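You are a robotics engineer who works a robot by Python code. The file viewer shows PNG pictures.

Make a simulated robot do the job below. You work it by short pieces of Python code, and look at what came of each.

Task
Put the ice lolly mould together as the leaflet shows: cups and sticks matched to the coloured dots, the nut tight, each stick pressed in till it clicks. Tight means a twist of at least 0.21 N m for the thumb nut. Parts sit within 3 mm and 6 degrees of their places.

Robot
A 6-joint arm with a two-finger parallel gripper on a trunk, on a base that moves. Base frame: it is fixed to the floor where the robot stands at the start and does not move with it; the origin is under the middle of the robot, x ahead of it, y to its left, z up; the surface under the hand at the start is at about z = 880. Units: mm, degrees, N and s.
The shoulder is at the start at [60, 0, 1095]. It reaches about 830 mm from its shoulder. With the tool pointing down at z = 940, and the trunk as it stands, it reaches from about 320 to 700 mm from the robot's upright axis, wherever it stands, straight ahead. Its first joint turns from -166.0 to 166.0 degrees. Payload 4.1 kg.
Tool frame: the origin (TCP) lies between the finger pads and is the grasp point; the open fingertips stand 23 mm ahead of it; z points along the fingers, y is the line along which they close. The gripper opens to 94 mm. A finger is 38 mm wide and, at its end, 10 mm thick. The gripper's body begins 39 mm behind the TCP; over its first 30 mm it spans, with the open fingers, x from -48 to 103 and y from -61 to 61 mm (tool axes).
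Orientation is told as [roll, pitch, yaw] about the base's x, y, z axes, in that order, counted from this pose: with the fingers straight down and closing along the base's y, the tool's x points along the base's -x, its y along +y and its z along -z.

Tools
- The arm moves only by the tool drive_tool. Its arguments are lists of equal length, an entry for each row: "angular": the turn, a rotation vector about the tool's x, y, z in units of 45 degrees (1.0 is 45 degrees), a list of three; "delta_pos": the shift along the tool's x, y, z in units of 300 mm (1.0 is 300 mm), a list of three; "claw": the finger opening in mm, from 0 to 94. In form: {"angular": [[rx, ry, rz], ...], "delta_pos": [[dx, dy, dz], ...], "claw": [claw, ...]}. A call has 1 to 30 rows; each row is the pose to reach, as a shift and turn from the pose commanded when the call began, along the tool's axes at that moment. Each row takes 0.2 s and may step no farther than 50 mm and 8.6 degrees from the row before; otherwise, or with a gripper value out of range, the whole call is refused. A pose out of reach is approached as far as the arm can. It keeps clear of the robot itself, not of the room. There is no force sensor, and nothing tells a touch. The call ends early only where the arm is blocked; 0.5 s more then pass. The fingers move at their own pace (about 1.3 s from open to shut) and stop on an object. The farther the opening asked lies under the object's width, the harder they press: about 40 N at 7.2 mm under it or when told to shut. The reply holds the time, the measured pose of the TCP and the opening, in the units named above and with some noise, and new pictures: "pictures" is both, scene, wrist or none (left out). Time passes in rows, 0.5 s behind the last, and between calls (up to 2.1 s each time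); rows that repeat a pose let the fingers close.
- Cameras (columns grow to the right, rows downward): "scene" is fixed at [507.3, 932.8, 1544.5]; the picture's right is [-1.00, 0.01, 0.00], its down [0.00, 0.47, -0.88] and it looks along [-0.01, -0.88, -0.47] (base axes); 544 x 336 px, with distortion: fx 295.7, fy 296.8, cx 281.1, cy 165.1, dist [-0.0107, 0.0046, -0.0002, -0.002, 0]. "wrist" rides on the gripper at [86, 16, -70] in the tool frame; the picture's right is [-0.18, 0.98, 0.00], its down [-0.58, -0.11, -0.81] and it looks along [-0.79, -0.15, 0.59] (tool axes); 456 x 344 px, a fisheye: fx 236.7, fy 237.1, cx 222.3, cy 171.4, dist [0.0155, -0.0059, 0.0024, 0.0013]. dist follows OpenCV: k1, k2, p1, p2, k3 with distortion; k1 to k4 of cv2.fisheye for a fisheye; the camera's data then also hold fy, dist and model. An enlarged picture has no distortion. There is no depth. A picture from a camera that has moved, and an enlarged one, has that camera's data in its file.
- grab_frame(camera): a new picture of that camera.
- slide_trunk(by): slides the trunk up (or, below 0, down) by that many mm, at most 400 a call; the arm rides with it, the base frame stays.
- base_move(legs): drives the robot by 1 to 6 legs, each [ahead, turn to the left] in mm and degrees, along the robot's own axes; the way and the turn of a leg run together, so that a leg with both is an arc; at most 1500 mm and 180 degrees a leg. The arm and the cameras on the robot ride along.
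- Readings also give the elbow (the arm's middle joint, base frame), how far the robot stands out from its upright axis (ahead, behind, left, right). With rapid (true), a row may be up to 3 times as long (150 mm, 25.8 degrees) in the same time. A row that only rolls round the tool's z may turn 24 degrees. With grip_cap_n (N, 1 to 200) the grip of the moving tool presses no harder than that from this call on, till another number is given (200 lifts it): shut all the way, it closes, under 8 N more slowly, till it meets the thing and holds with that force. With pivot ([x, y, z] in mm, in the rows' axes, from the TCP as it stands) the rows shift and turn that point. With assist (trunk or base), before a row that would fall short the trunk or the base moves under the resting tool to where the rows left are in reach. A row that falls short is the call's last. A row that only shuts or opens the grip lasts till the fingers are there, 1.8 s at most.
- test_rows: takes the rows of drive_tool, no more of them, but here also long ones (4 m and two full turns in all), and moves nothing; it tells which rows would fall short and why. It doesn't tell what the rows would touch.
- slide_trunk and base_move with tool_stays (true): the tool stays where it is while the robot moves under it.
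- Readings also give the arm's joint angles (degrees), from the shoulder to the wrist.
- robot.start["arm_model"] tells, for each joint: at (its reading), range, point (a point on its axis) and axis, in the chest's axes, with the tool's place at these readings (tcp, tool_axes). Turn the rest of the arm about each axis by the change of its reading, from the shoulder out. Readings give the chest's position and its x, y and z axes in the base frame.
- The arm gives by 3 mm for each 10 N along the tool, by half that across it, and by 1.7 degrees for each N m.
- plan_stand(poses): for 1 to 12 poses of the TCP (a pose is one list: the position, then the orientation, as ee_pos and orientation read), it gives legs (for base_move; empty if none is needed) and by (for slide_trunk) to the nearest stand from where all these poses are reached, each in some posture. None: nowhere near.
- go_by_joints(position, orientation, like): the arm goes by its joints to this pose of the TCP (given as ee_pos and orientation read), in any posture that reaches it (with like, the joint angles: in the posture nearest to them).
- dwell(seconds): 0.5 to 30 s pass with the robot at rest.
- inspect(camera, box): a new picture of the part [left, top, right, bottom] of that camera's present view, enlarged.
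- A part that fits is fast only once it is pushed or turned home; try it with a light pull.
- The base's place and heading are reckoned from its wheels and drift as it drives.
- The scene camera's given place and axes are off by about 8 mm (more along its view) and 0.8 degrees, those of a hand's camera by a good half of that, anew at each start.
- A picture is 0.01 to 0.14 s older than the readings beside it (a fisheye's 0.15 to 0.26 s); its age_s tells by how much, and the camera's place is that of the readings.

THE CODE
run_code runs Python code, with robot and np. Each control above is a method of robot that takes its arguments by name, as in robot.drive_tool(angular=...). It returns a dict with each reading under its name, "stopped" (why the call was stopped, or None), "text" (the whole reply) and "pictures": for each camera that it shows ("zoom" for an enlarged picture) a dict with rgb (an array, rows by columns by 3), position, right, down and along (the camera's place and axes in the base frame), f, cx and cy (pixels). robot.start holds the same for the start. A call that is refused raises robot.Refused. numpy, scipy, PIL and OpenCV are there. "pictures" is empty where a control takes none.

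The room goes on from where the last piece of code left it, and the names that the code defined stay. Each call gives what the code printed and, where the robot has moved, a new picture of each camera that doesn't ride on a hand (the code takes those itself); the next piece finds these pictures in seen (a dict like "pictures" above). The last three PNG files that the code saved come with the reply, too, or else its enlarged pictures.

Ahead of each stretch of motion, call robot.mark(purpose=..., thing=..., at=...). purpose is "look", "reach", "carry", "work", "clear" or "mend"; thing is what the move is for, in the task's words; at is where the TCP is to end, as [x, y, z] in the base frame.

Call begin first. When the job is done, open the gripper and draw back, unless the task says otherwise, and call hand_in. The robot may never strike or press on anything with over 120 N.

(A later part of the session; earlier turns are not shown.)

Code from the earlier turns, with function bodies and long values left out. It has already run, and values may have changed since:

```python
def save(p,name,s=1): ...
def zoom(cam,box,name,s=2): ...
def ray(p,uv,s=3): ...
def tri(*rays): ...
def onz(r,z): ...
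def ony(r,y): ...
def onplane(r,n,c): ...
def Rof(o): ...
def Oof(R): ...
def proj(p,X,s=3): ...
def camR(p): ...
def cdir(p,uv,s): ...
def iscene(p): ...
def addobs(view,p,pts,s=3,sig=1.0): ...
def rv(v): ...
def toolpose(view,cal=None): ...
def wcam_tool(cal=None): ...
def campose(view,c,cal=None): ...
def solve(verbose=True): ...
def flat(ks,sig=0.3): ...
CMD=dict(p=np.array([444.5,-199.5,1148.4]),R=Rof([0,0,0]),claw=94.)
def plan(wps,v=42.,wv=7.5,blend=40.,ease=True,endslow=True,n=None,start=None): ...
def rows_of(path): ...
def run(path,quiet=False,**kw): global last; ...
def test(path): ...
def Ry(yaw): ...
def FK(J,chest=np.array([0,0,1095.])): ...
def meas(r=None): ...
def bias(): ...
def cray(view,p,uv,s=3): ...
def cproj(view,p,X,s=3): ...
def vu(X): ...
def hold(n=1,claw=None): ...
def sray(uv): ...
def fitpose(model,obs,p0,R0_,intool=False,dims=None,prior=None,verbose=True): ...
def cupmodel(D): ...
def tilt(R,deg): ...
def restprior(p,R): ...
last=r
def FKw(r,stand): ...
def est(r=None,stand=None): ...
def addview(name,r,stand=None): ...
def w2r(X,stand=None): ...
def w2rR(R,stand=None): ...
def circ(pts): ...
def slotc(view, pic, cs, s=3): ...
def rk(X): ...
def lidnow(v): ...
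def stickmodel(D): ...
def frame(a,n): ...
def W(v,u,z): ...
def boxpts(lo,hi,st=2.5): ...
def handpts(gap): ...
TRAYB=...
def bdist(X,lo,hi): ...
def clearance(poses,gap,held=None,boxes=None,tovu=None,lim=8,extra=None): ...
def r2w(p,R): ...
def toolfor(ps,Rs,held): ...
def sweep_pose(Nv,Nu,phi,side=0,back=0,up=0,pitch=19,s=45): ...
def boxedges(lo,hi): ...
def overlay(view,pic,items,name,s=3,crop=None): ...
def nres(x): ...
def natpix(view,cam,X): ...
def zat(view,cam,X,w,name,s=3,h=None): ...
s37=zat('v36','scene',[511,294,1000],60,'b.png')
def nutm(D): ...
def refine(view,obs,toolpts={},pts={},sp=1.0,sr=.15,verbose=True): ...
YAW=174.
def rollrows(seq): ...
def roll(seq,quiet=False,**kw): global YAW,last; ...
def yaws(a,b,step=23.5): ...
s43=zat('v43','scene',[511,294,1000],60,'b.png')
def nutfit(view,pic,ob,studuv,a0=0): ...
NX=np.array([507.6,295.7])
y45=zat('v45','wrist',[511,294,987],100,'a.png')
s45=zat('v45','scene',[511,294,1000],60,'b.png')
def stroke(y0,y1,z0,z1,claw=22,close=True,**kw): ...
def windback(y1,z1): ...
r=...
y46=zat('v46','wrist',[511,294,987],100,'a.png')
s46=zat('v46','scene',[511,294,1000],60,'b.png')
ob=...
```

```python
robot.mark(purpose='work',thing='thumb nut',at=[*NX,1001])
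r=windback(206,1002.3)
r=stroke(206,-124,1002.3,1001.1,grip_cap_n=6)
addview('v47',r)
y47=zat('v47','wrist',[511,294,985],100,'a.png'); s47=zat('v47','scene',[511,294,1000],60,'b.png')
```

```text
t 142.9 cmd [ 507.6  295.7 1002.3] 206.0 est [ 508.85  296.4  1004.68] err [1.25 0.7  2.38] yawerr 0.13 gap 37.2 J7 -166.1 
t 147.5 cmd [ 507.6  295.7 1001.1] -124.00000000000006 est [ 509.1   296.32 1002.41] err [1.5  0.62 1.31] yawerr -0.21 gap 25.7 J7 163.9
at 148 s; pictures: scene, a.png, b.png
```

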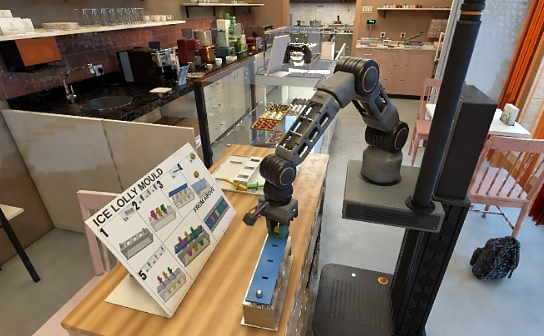

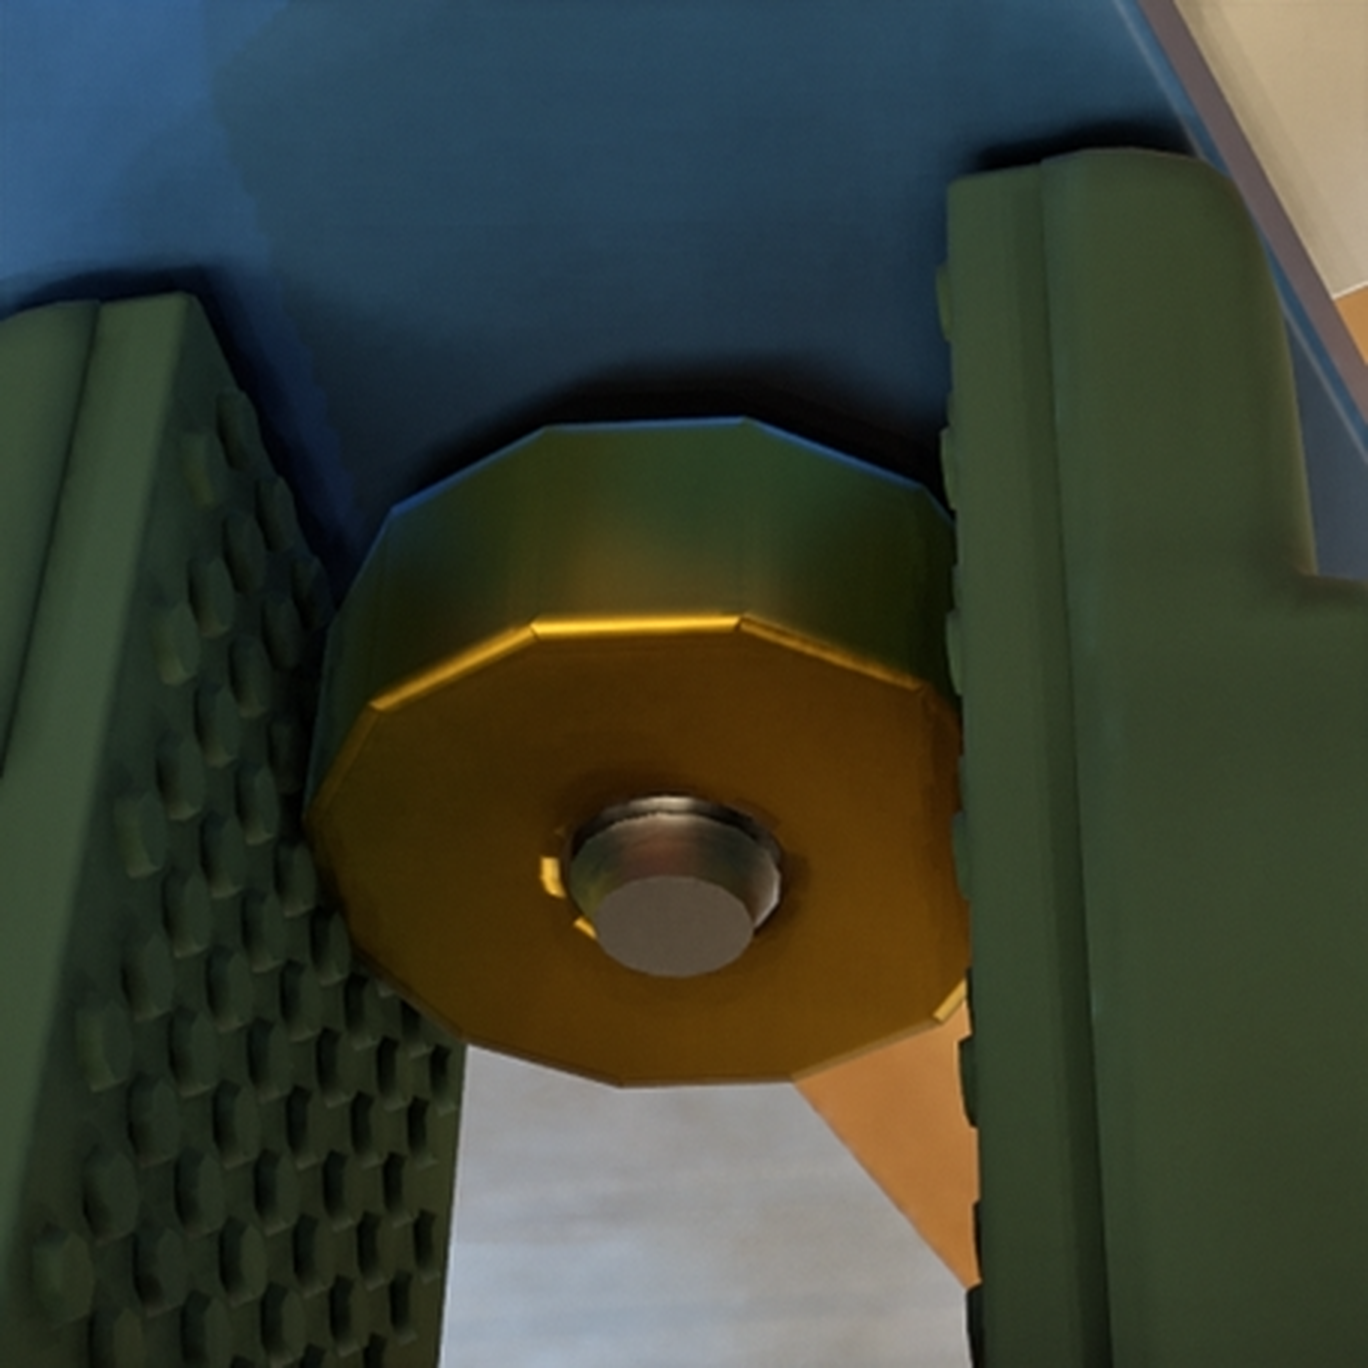

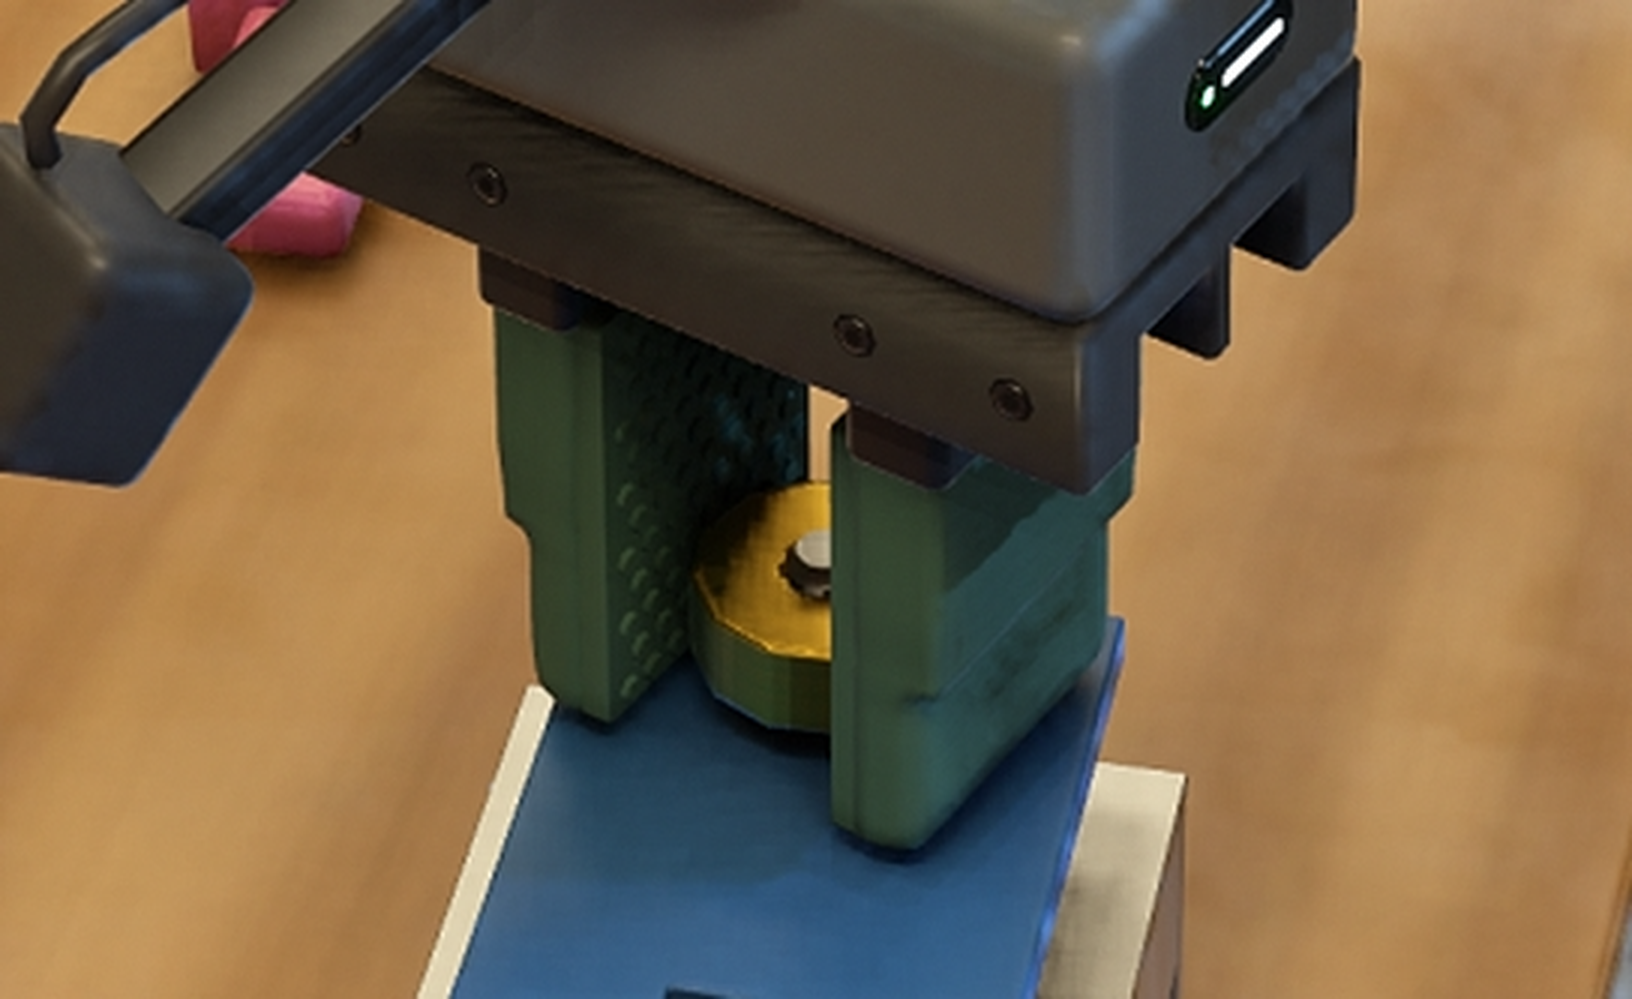

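```python
ob={'t0':(533,622),'t-1':(371,705),'t1':(741,616),'t2':(923,686),'t-2':(303,822),'t6':(795,1080),'t5':(940,1022),'t-5':(620,1086),'b0':(545,427),'b-1':(393,508),'b1':(745,417),'b2':(924,488)}
pn=nutfit('v47',y47,ob,(675,926),-6)
```

```text
fit p [-1.67 -0.41 10.12] +- [0.91 0.27 0.87] [1.16 1.05 0.73] res [0.1, 0.1, 0.0, 0.1, 0.0, 0.1, 0.1, 0.0, 0.1, 0.0, 0.1, 0.1] {'R': 14.0, 'h': 10.0}
rot [-0.1  -0.3  -7.95] stud top above nut top 2.57 [0.1, 0.1] nut world [510.07 294.14 992.28]
at 148 s; pictures: none, as the robot has not moved
```

```python
import cv2
def rackpic():
    u,v=natpix('v47','scene',[553,496,975]); z=robot.inspect(camera='scene',box=[int(u-30),int(v-18),int(u+30),int(v+19)])['pictures']['zoom']
    return np.asarray(z['rgb']).astype(np.float32).mean(2),z
rk0,z0=rackpic()
def rackshift():
    a,z=rackpic(); (dx,dy),resp=cv2.phaseCorrelate(rk0,a); mm=700/z['f']
    print('rack end shift mm',round(dx*mm,2),round(dy*mm,2),round(resp,2)); return np.hypot(dx,dy)*mm if resp>.2 else 99
NX=np.array([507.3,295.5])
robot.mark(purpose='work',thing='thumb nut',at=[*NX,1001])
r=windback(206,1002.0)
r=stroke(206,-64,1002.0,1001.1)
if rackshift()<.5:
    r=stroke(-64,-124,1001.1,1000.9,close=False); rackshift()
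addview('v48',r)
y48=zat('v48','wrist',[511,294,985],100,'a.png'); s48=zat('v48','scene',[511,294,1000],60,'b.png')
```

```text
t 151.6 cmd [ 507.3  295.5 1002. ] 206.0 est [ 508.52  294.91 1003.37] err [ 1.22 -0.59  1.37] yawerr 0.19 gap 36.7 J7 -166.3 
t 156.4 cmd [ 507.3  295.5 1001.1] -64.0 est [ 508.58  296.03 1003.32] err [1.28 0.53 2.22] yawerr -0.19 gap 27.4 J7 103.7 
rack end shift mm 0.02 -0.31 0.83
t 158.4 cmd [ 507.3  295.5 1000.9] -124.0 est [ 508.15  295.26 1001.27] err [ 0.85 -0.24  0.37] yawerr -0.15 gap 27.4 J7 164.0 
rack end shift mm 0.0 -0.34 0.85
at 158 s; pictures: scene, a.png, b.png
```

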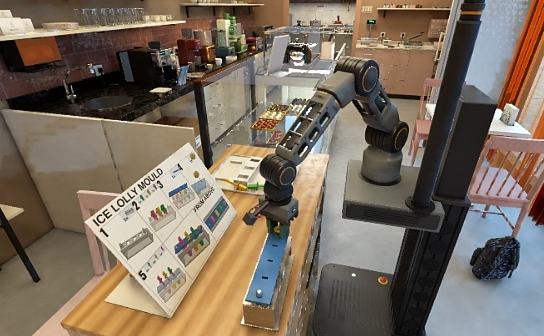

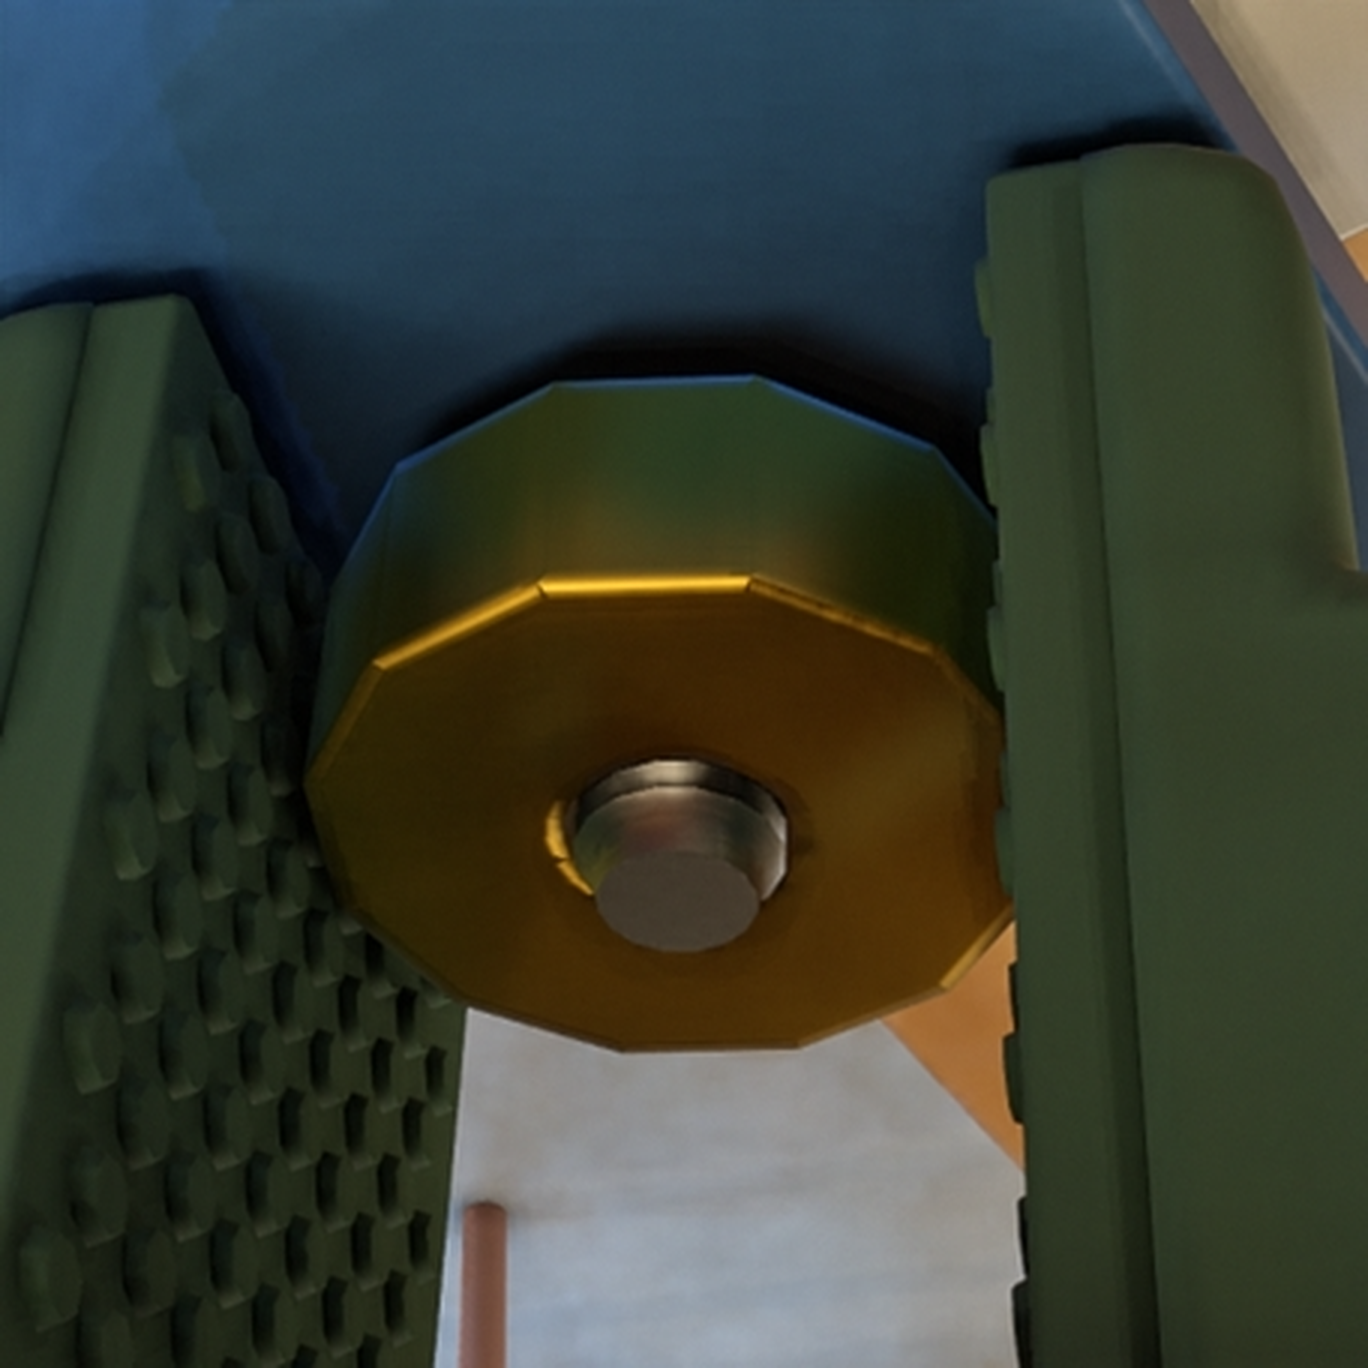

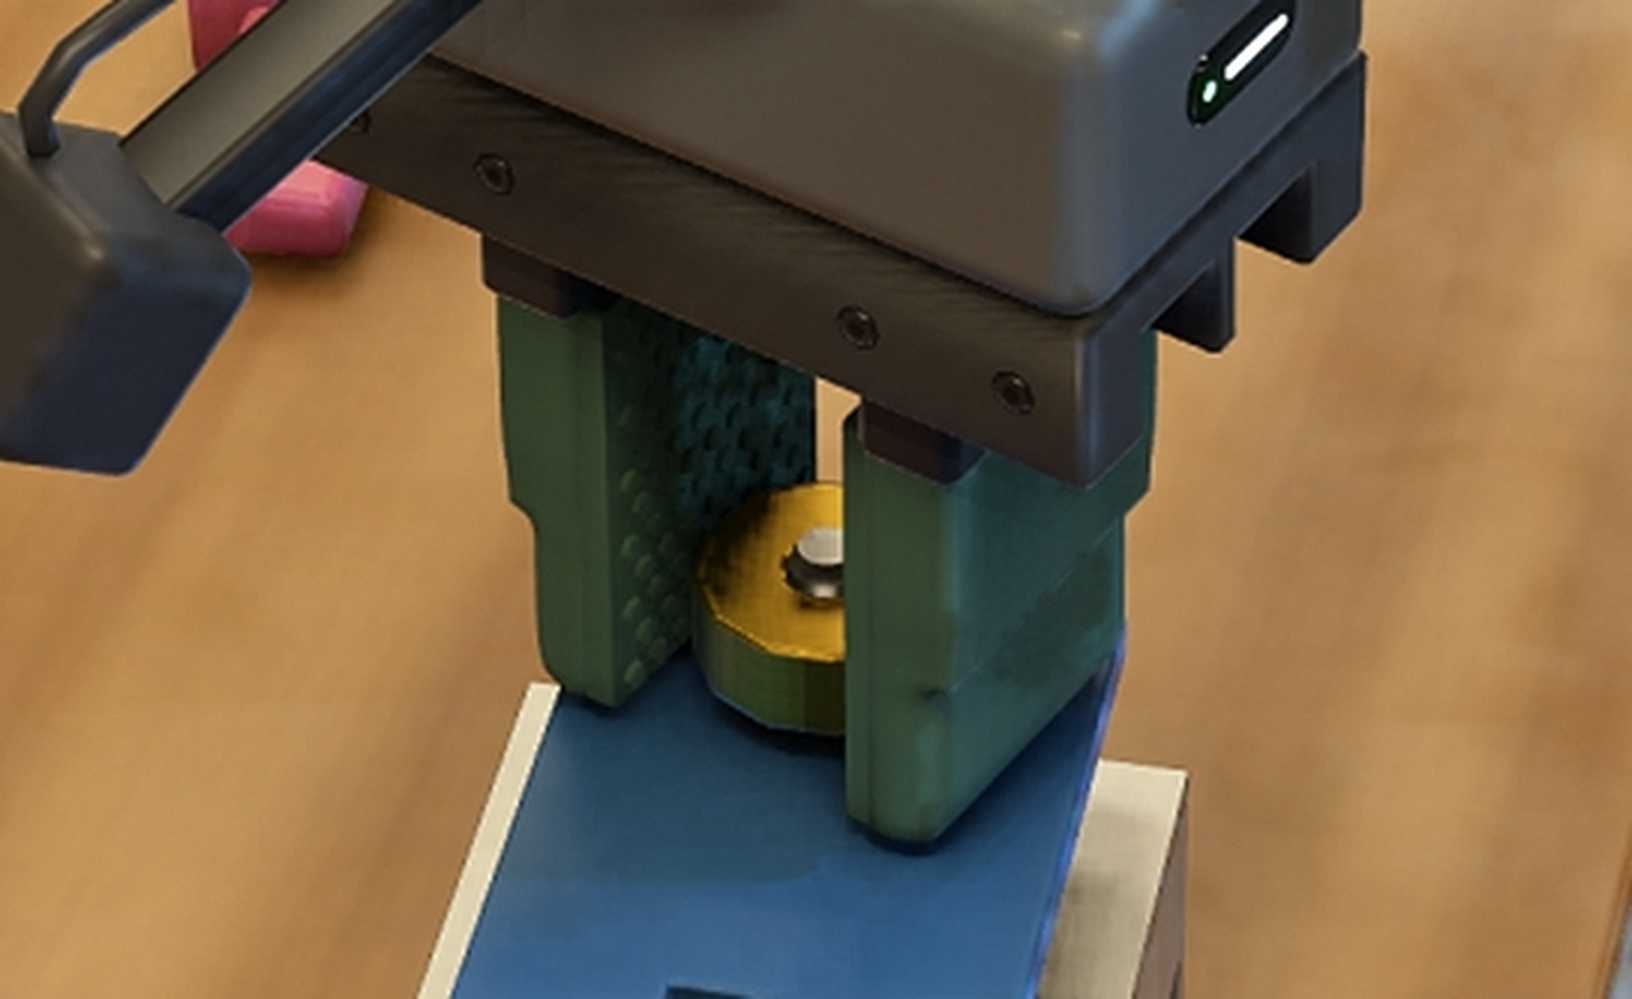

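```python
ob={'t0':(539,581),'t-1':(377,663),'t1':(751,576),'t2':(934,648),'t-2':(305,783),'t6':(801,1048),'t5':(944,990),'t-5':(622,1052),'b0':(555,382),'b-1':(398,464),'b1':(756,375),'b2':(934,447)}
pn=nutfit('v48',y48,ob,(678,901),-6)
```

```text
fit p [ 0.05 -0.39 10.47] +- [0.89 0.27 0.87] [1.17 1.05 0.73] res [0.1, 0.1, 0.0, 0.1, 0.0, 0.2, 0.2, 0.0, 0.1, 0.0, 0.1, 0.0] {'R': 14.0, 'h': 10.0}
rot [-0.21  0.09 -7.3 ] stud top above nut top 3.12 [0.0, 0.0] nut world [510.08 294.43 990.81]
at 158 s; pictures: none, as the robot has not moved
```

```python
robot.mark(purpose='work',thing='thumb nut',at=[*NX,1001])
r=roll([([*NX,1000.9],-127,22),([*NX,1000.9],-130,22),([*NX,1000.9],-130,22)]); rackshift()
addview('v49',r)
y49=zat('v49','wrist',[511,294,985],100,'a.png'); s49=zat('v49','scene',[511,294,1000],60,'b.png')
```

```text
t 159.2 cmd [ 507.3  295.5 1000.9] -130.0 est [ 508.24  295.99 1003.14] err [0.94 0.49 2.24] yawerr 0.15 gap 27.1 J7 169.7 
rack end shift mm 0.0 -0.34 0.85
at 159 s; pictures: scene, a.png, b.png
```

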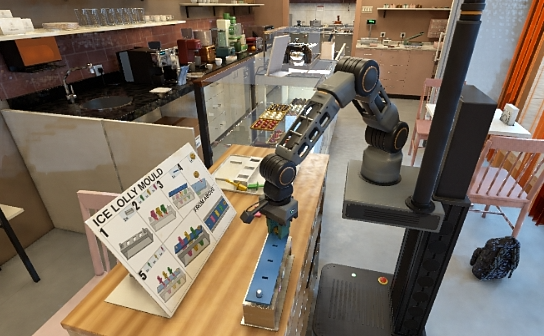

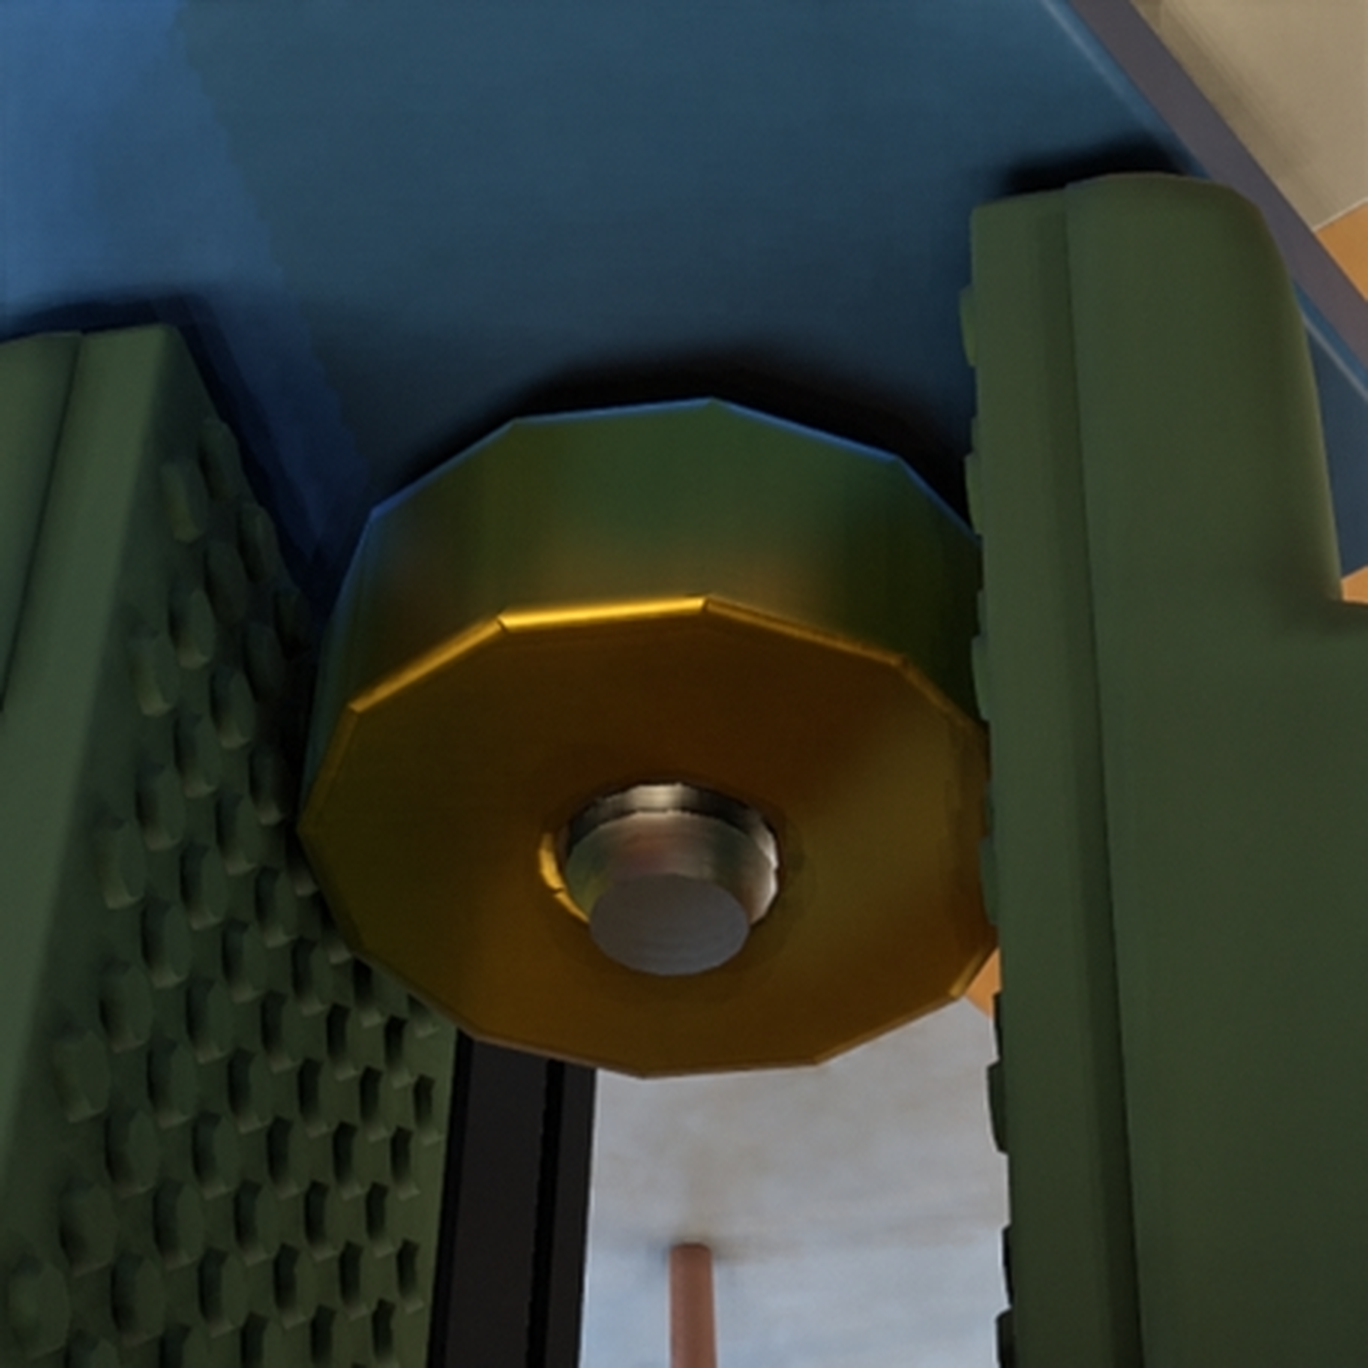

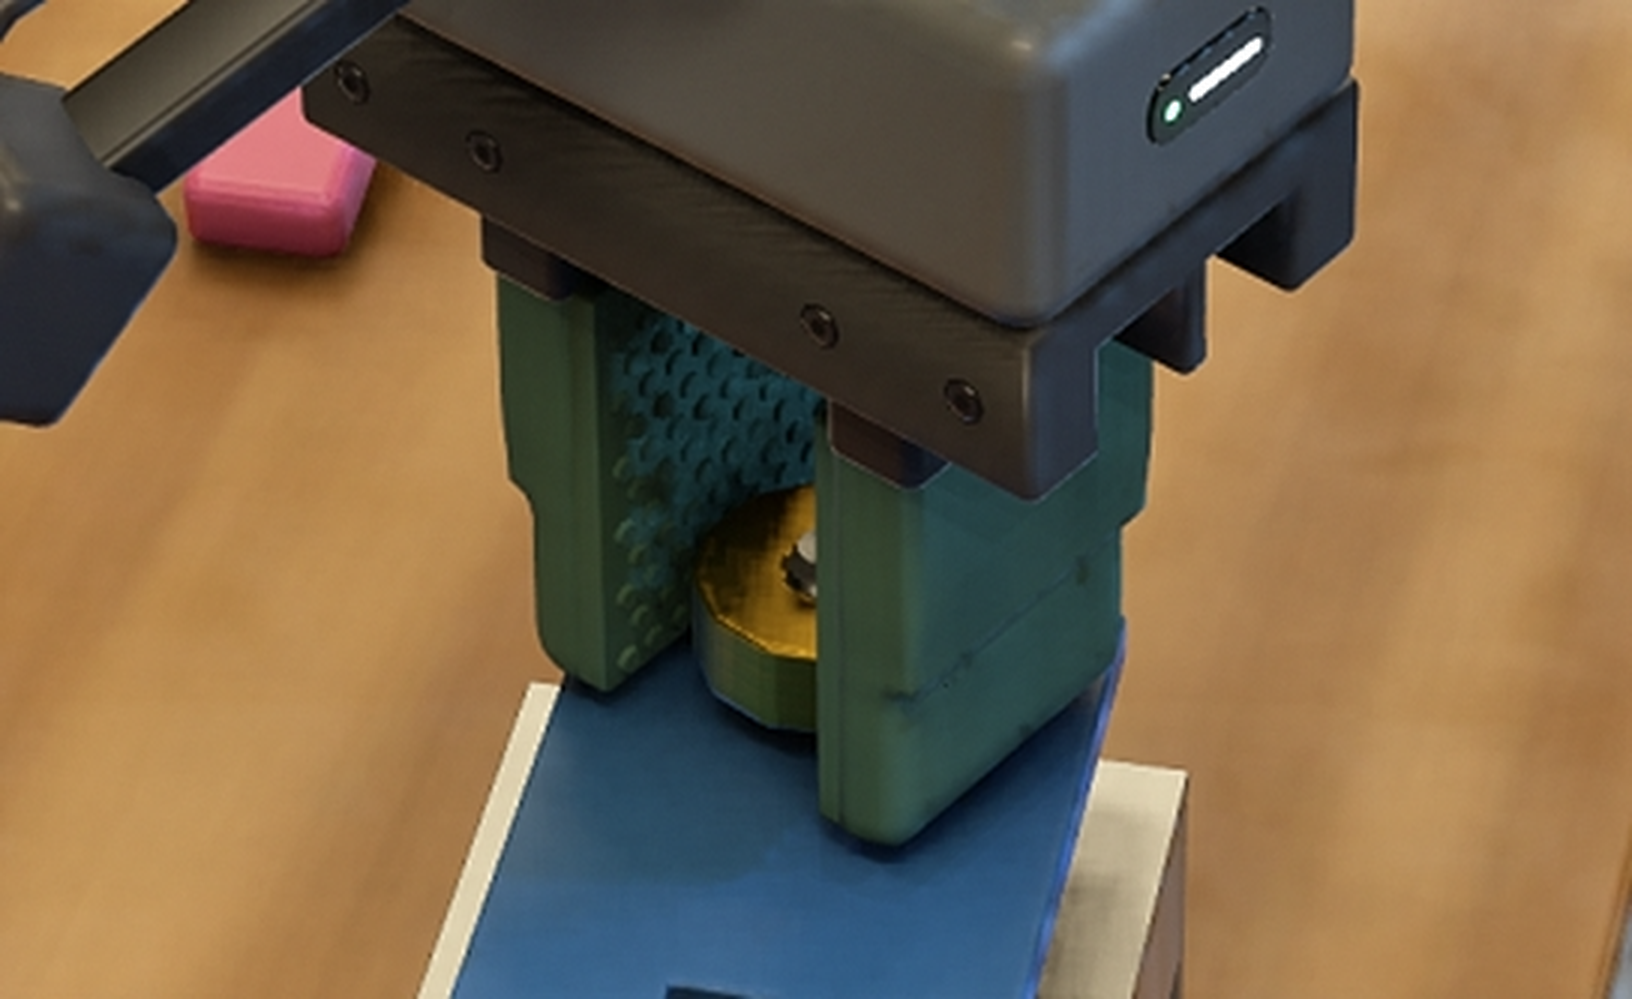

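```python
robot.mark(purpose='work',thing='thumb nut',at=[*NX,1000])
ys=yaws(YAW,-72)
r=roll([(CMD['p'],YAW,35)]+[([*NX,1001.3],y,35) for y in ys]+[([*NX,1001.3],-72,22)]*2,grip_cap_n=18)
addview('v50',r); y50=zat('v50','wrist',[511,294,985],100,'a.png')
r=roll([([*NX,1000.5],-76,22),([*NX,999.8],-82,22),([*NX,999.5],-87,22),([*NX,999.5],-87,22)]); rackshift()
addview('v51',r); y51=zat('v50','wrist',[511,294,985],100,'b.png')
```

```text
t 162.4 cmd [ 507.3  295.5 1001.3] -72.0 est [ 508.71  296.15 1004.57] err [1.41 0.65 3.27] yawerr 0.05 gap 27.6 J7 111.6 
t 163.8 cmd [507.3 295.5 999.5] -87.0 est [ 508.45  295.88 1003.69] err [1.15 0.38 4.19] yawerr -0.13 gap 26.1 J7 126.9 
rack end shift mm 0.01 -0.35 0.85
at 164 s; pictures: scene, a.png, b.png
```

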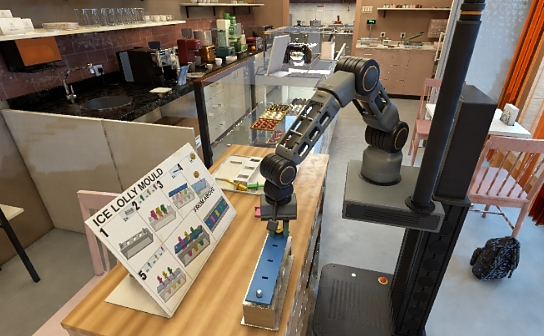

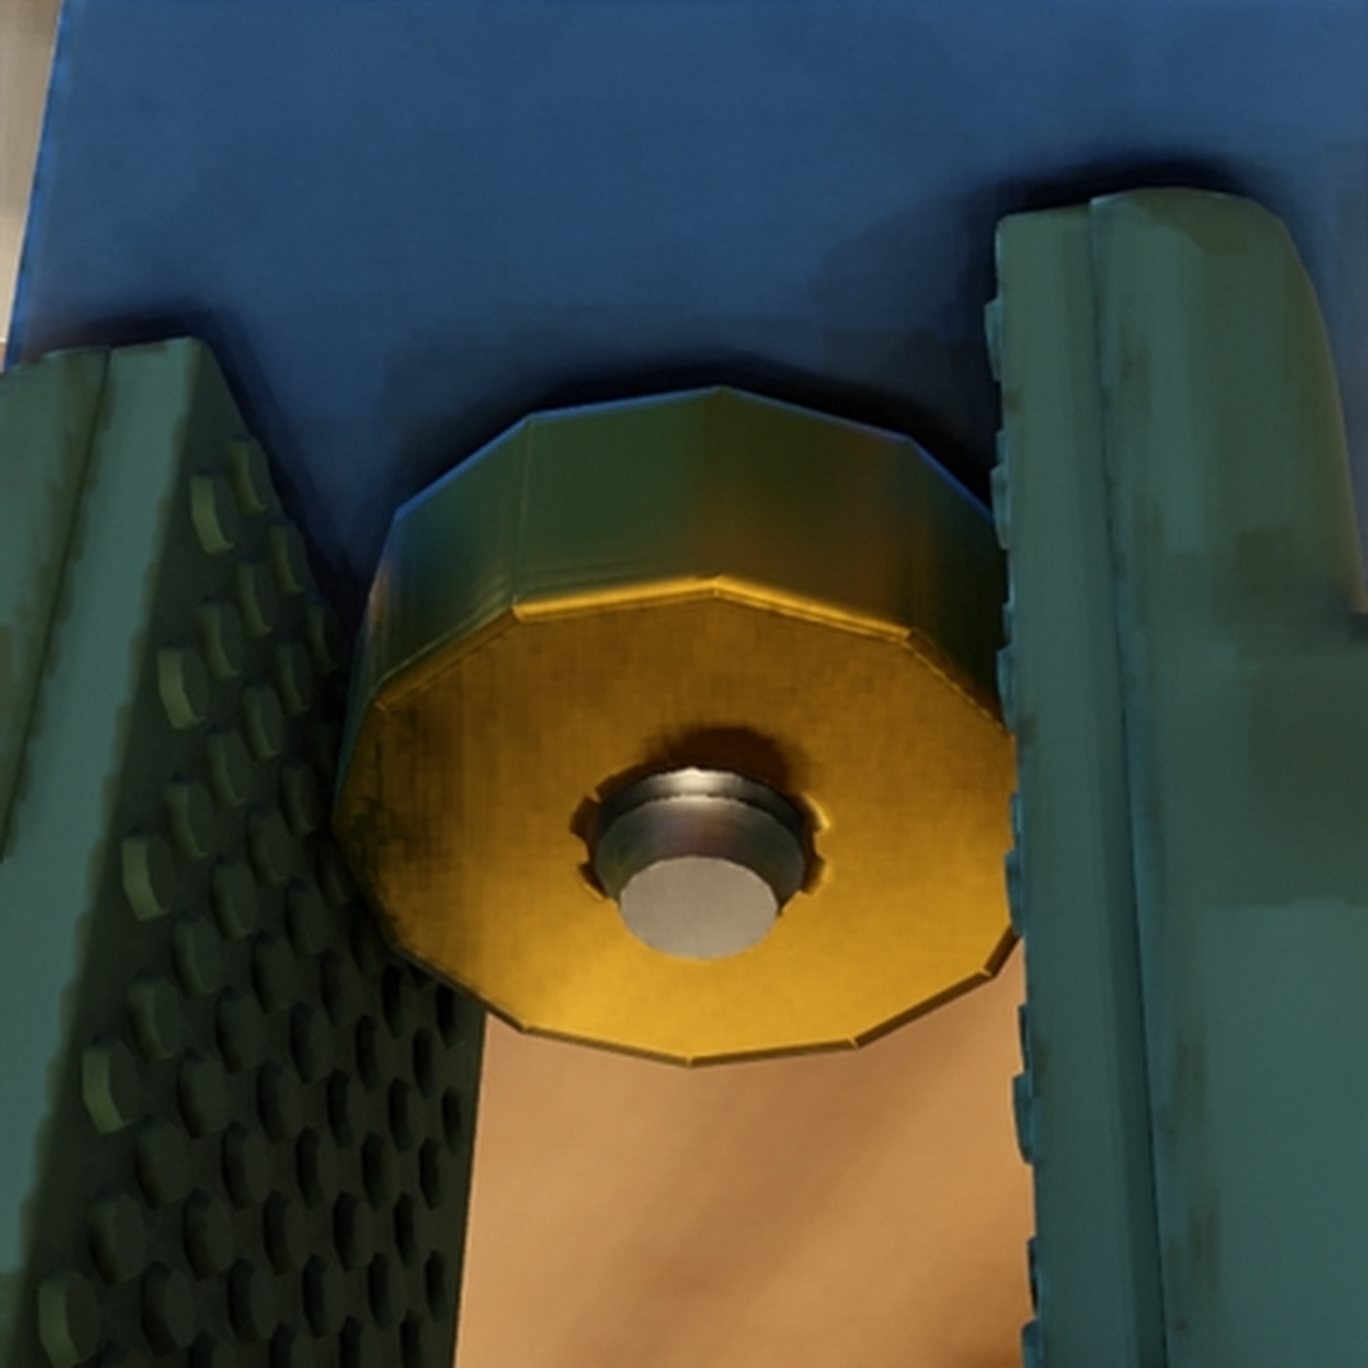

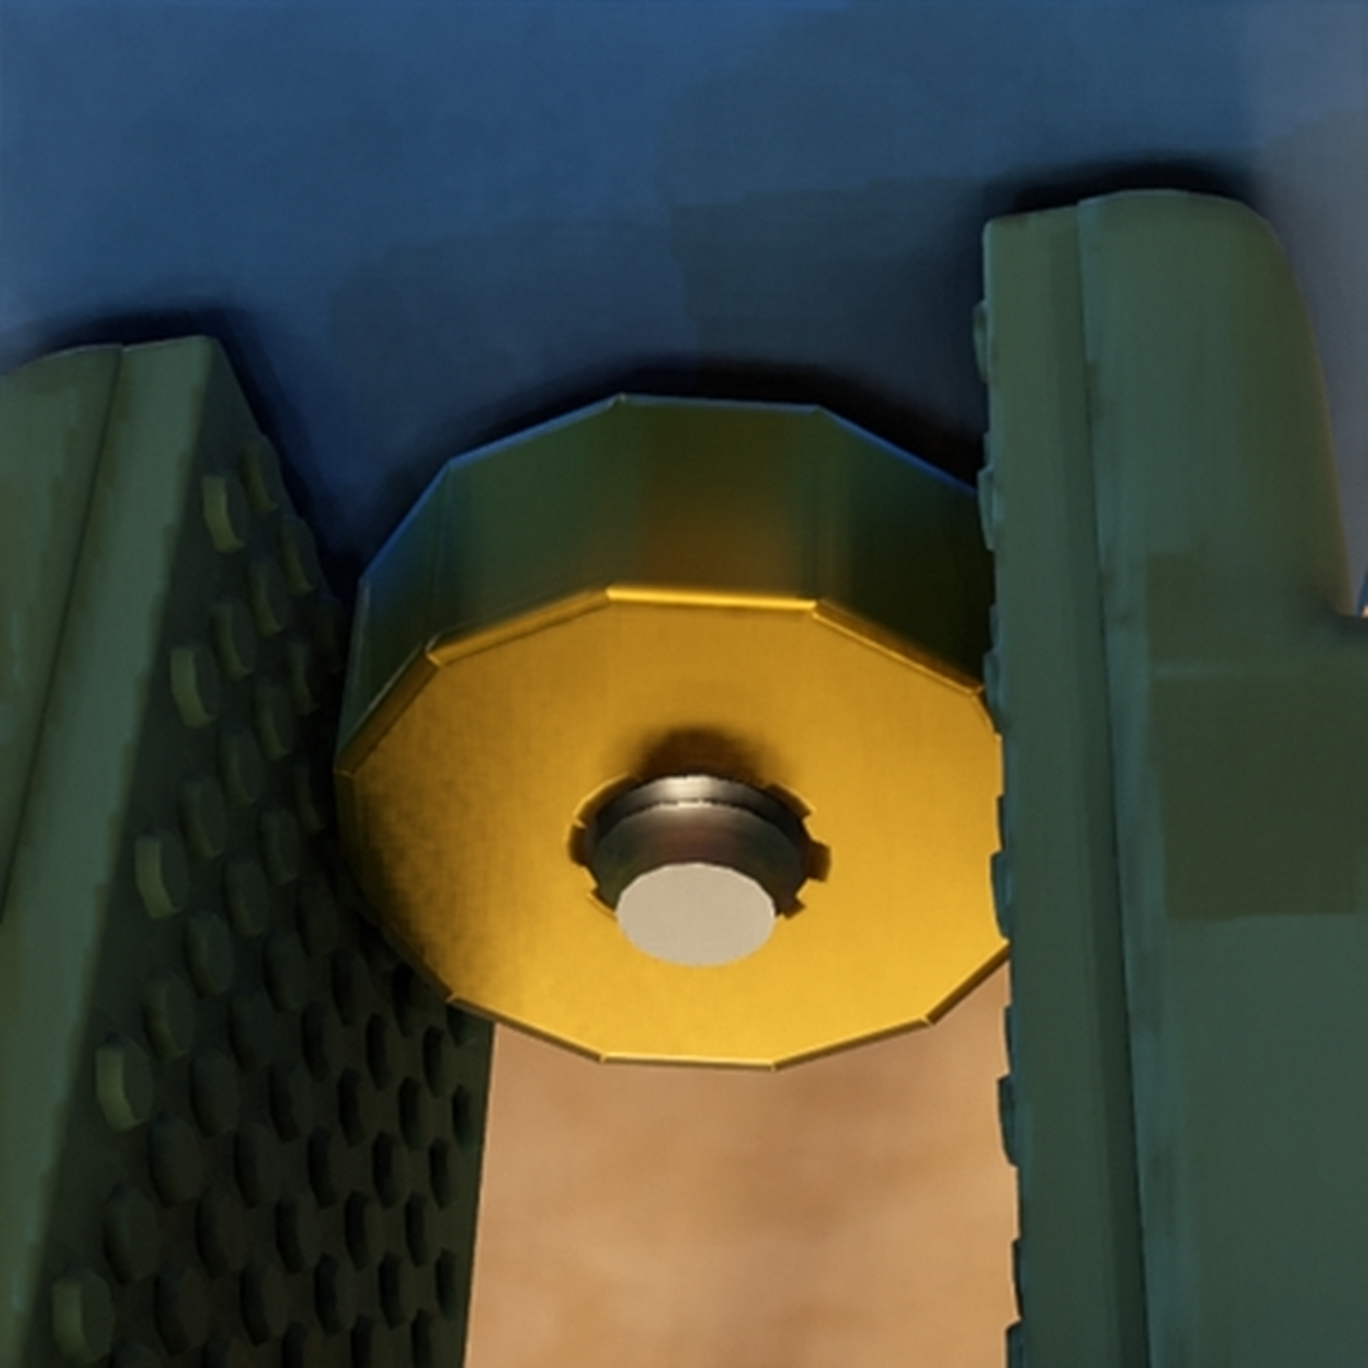

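```python
ob={'t0':(498,620),'t-1':(352,705),'t1':(706,600),'t2':(903,660),'t-2':(299,830),'t6':(815,1064),'t5':(957,996),'t-5':(641,1078),'b0':(514,418),'b-1':(372,510),'b1':(711,398),'b2':(898,456)}
pn=nutfit('v49',y49,ob,(669,925),-13)
ob={'t0':(514,606),'t-1':(374,696),'t1':(717,580),'t2':(910,634),'t-2':(333,824),'t6':(858,1046),'t5':(990,975),'t-5':(690,1066),'t-4':(524,1032),'b0':(527,416),'b-1':(394,514),'b1':(722,386),'b2':(908,436)}
pn=nutfit('v50',y50,ob,(698,908),-15)
ob={'t0':(607,591),'t-1':(428,648),'t1':(815,604),'t2':(982,688),'t-2':(335,770),'t6':(776,1071),'t5':(932,1023),'t-5':(603,1062),'t-4':(449,1001),'b0':(620,394),'b-1':(446,461),'b1':(820,406),'b-2':(360,578)}
pn=nutfit('v51',y51,ob,(695,916),0)
print(last['text'])
```

```text
fit p [-0.2  -0.24 10.81] +- [0.89 0.27 0.87] [1.16 1.06 0.74] res [0.0, 0.2, 0.0, 0.1, 0.1, 0.1, 0.1, 0.1, 0.1, 0.0, 0.1, 0.0] {'R': 14.0, 'h': 10.0}
rot [ -0.03   0.65 -12.17] stud top above nut top 3.11 [0.0, 0.0] nut world [510.17 294.91 992.33]
fit p [-0.71 -0.38 12.76] +- [0.87 0.27 0.86] [1.12 1.05 0.69] res [0.0, 0.2, 0.1, 0.2, 0.1, 0.0, 0.1, 0.1, 0.1, 0.1, 0.2, 0.1, 0.1] {'R': 14.0, 'h': 10.0}
rot [  0.24  -0.24 -15.18] stud top above nut top 3.13 [0.0, 0.0] nut world [510.84 294.36 991.8 ]
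fit p [-0.09 -0.28 11.84] +- [0.88 0.28 0.87] [1.07 1.01 0.66] res [0.1, 0.2, 0.1, 0.1, 0.0, 0.1, 0.1, 0.1, 0.1, 0.0, 0.1, 0.1, 0.1] {'R': 14.0, 'h': 10.0}
rot [-0.22 -0.05 -0.47] stud top above nut top 3.13 [0.0, 0.0] nut world [510.46 294.73 991.84]
time: 163.8
ee_pos: [508.8, 297.0, 1003.3]
orientation: [0.1, 0.1, -87.2]
finger_gap: 26.1
joint angles: [-54.5, 37.0, 0.0, 93.6, 0.2, 49.2, 126.9]
elbow: [293.4, 114.5, 1371.6]
joints allow a turn about the tool's z of: [40.0, -300.0]
trunk travel left (down, up): [-575.0, 15.0]
robot x, y, heading: [72.0, -10.7, -14.8]
stands out: [403.0, 263.0, 519.0, 268.0]
chest position: [70.2, -6.1, 1144.5]
chest axes: [[0.9679, -0.2515, -0.0001], [0.2515, 0.9679, -0.0003], [0.0002, 0.0003, 1.0]]
at 164 s; pictures: none, as the robot has not moved
```

```python
robot.mark(purpose='work',thing='thumb nut',at=[*NX,999.5])
r=roll([([*NX,999.5],-87,18)]+[([*NX,999.5],y,18) for y in (-89,-93,-97,-101,-105)],grip_cap_n=32,pictures='wrist'); print(r['orientation']); rackshift()
addview('v52',r); y52=zat('v50','wrist',[511,294,985],100,'b.png')
```

```text
t 165.4 cmd [507.3 295.5 999.5] -105.0 est [ 508.67  296.5  1003.45] err [1.37 1.   3.95] yawerr 1.13 gap 25.4 J7 143.9 
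[0.0, 0.1, -103.9]
rack end shift mm 0.03 -0.29 0.89
at 165 s; pictures: scene, b.png
```

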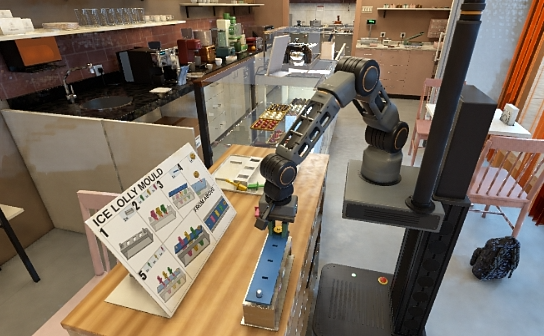

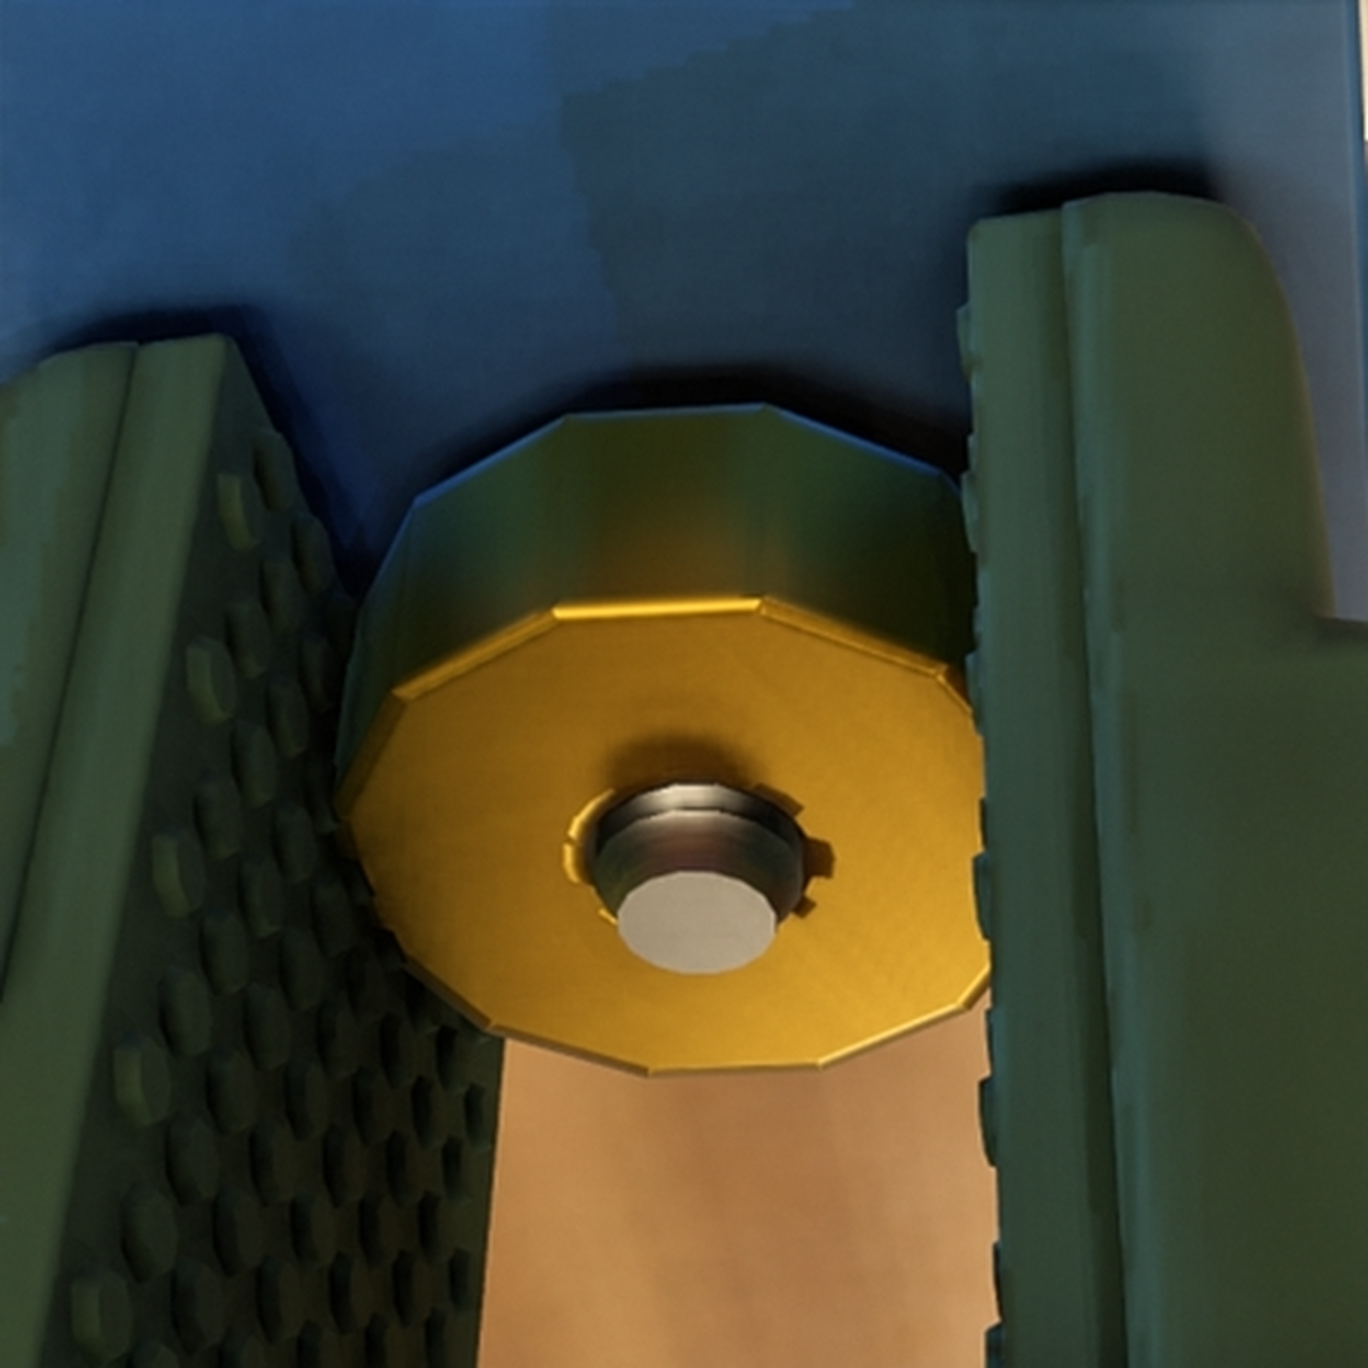

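```python
ob={'t0':(552,606),'t-1':(395,690),'t1':(763,598),'t2':(942,668),'t-2':(334,810),'t6':(822,1068),'t5':(961,1009),'t-5':(648,1076),'t-4':(490,1030),'b0':(567,415),'b-1':(416,497),'b1':(766,403),'b2':(942,470)}
pn=nutfit('v52',y52,ob,(696,922),-9)
g=robot.grab_frame(camera='wrist'); print({k:g[k] for k in g if k not in('pictures','text')}); w52=g['pictures']['wrist']; save(w52,'a.png',3)
s52=zat('v52','scene',W(600,130,890),110,'b.png')
print(TRAYB)
```

```text
fit p [-0.87 -0.45 12.22] +- [0.88 0.27 0.86] [1.12 1.04 0.69] res [0.1, 0.0, 0.1, 0.2, 0.1, 0.1, 0.2, 0.0, 0.2, 0.1, 0.1, 0.1, 0.1] {'R': 14.0, 'h': 10.0}
rot [ 0.07 -0.35 -8.52] stud top above nut top 3.14 [0.0, 0.0] nut world [510.3  294.7  991.22]
{'stopped': None, 'taken': ''}
{'lowtop': ((638, -128.5, 909.8), (697.7, 91.5, 913.3)), 'lowleg+': ((638, 88, 880), (697.7, 91.5, 910)), 'lowleg-': ((638, -128.5, 880), (697.7, -125, 910)), 'talltop': ((501.5, -129, 945), (553, 91, 949.4)), 'tallleg+': ((501.5, 88, 880), (553, 91, 946)), 'tallleg-': ((501.5, -129, 880), (553, -126, 946)), 'bar+': ((730, 56, 880), (803, 67, 895)), 'bar-': ((728, -103.5, 880), (803, -93.5, 895)), 'floor': ((460, -168, 870), (826, 134, 883.4)), 'rim+u': ((460, 126, 880), (826, 134, 893)), 'rim+v': ((818, -168, 880), (826, 134, 893)), 'rim-v': ((458, -168, 880), (466, 134, 893)), 'table': ((345, -300, 800), (860, 700, 880))}
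at 165 s; pictures: a.png, b.png
```

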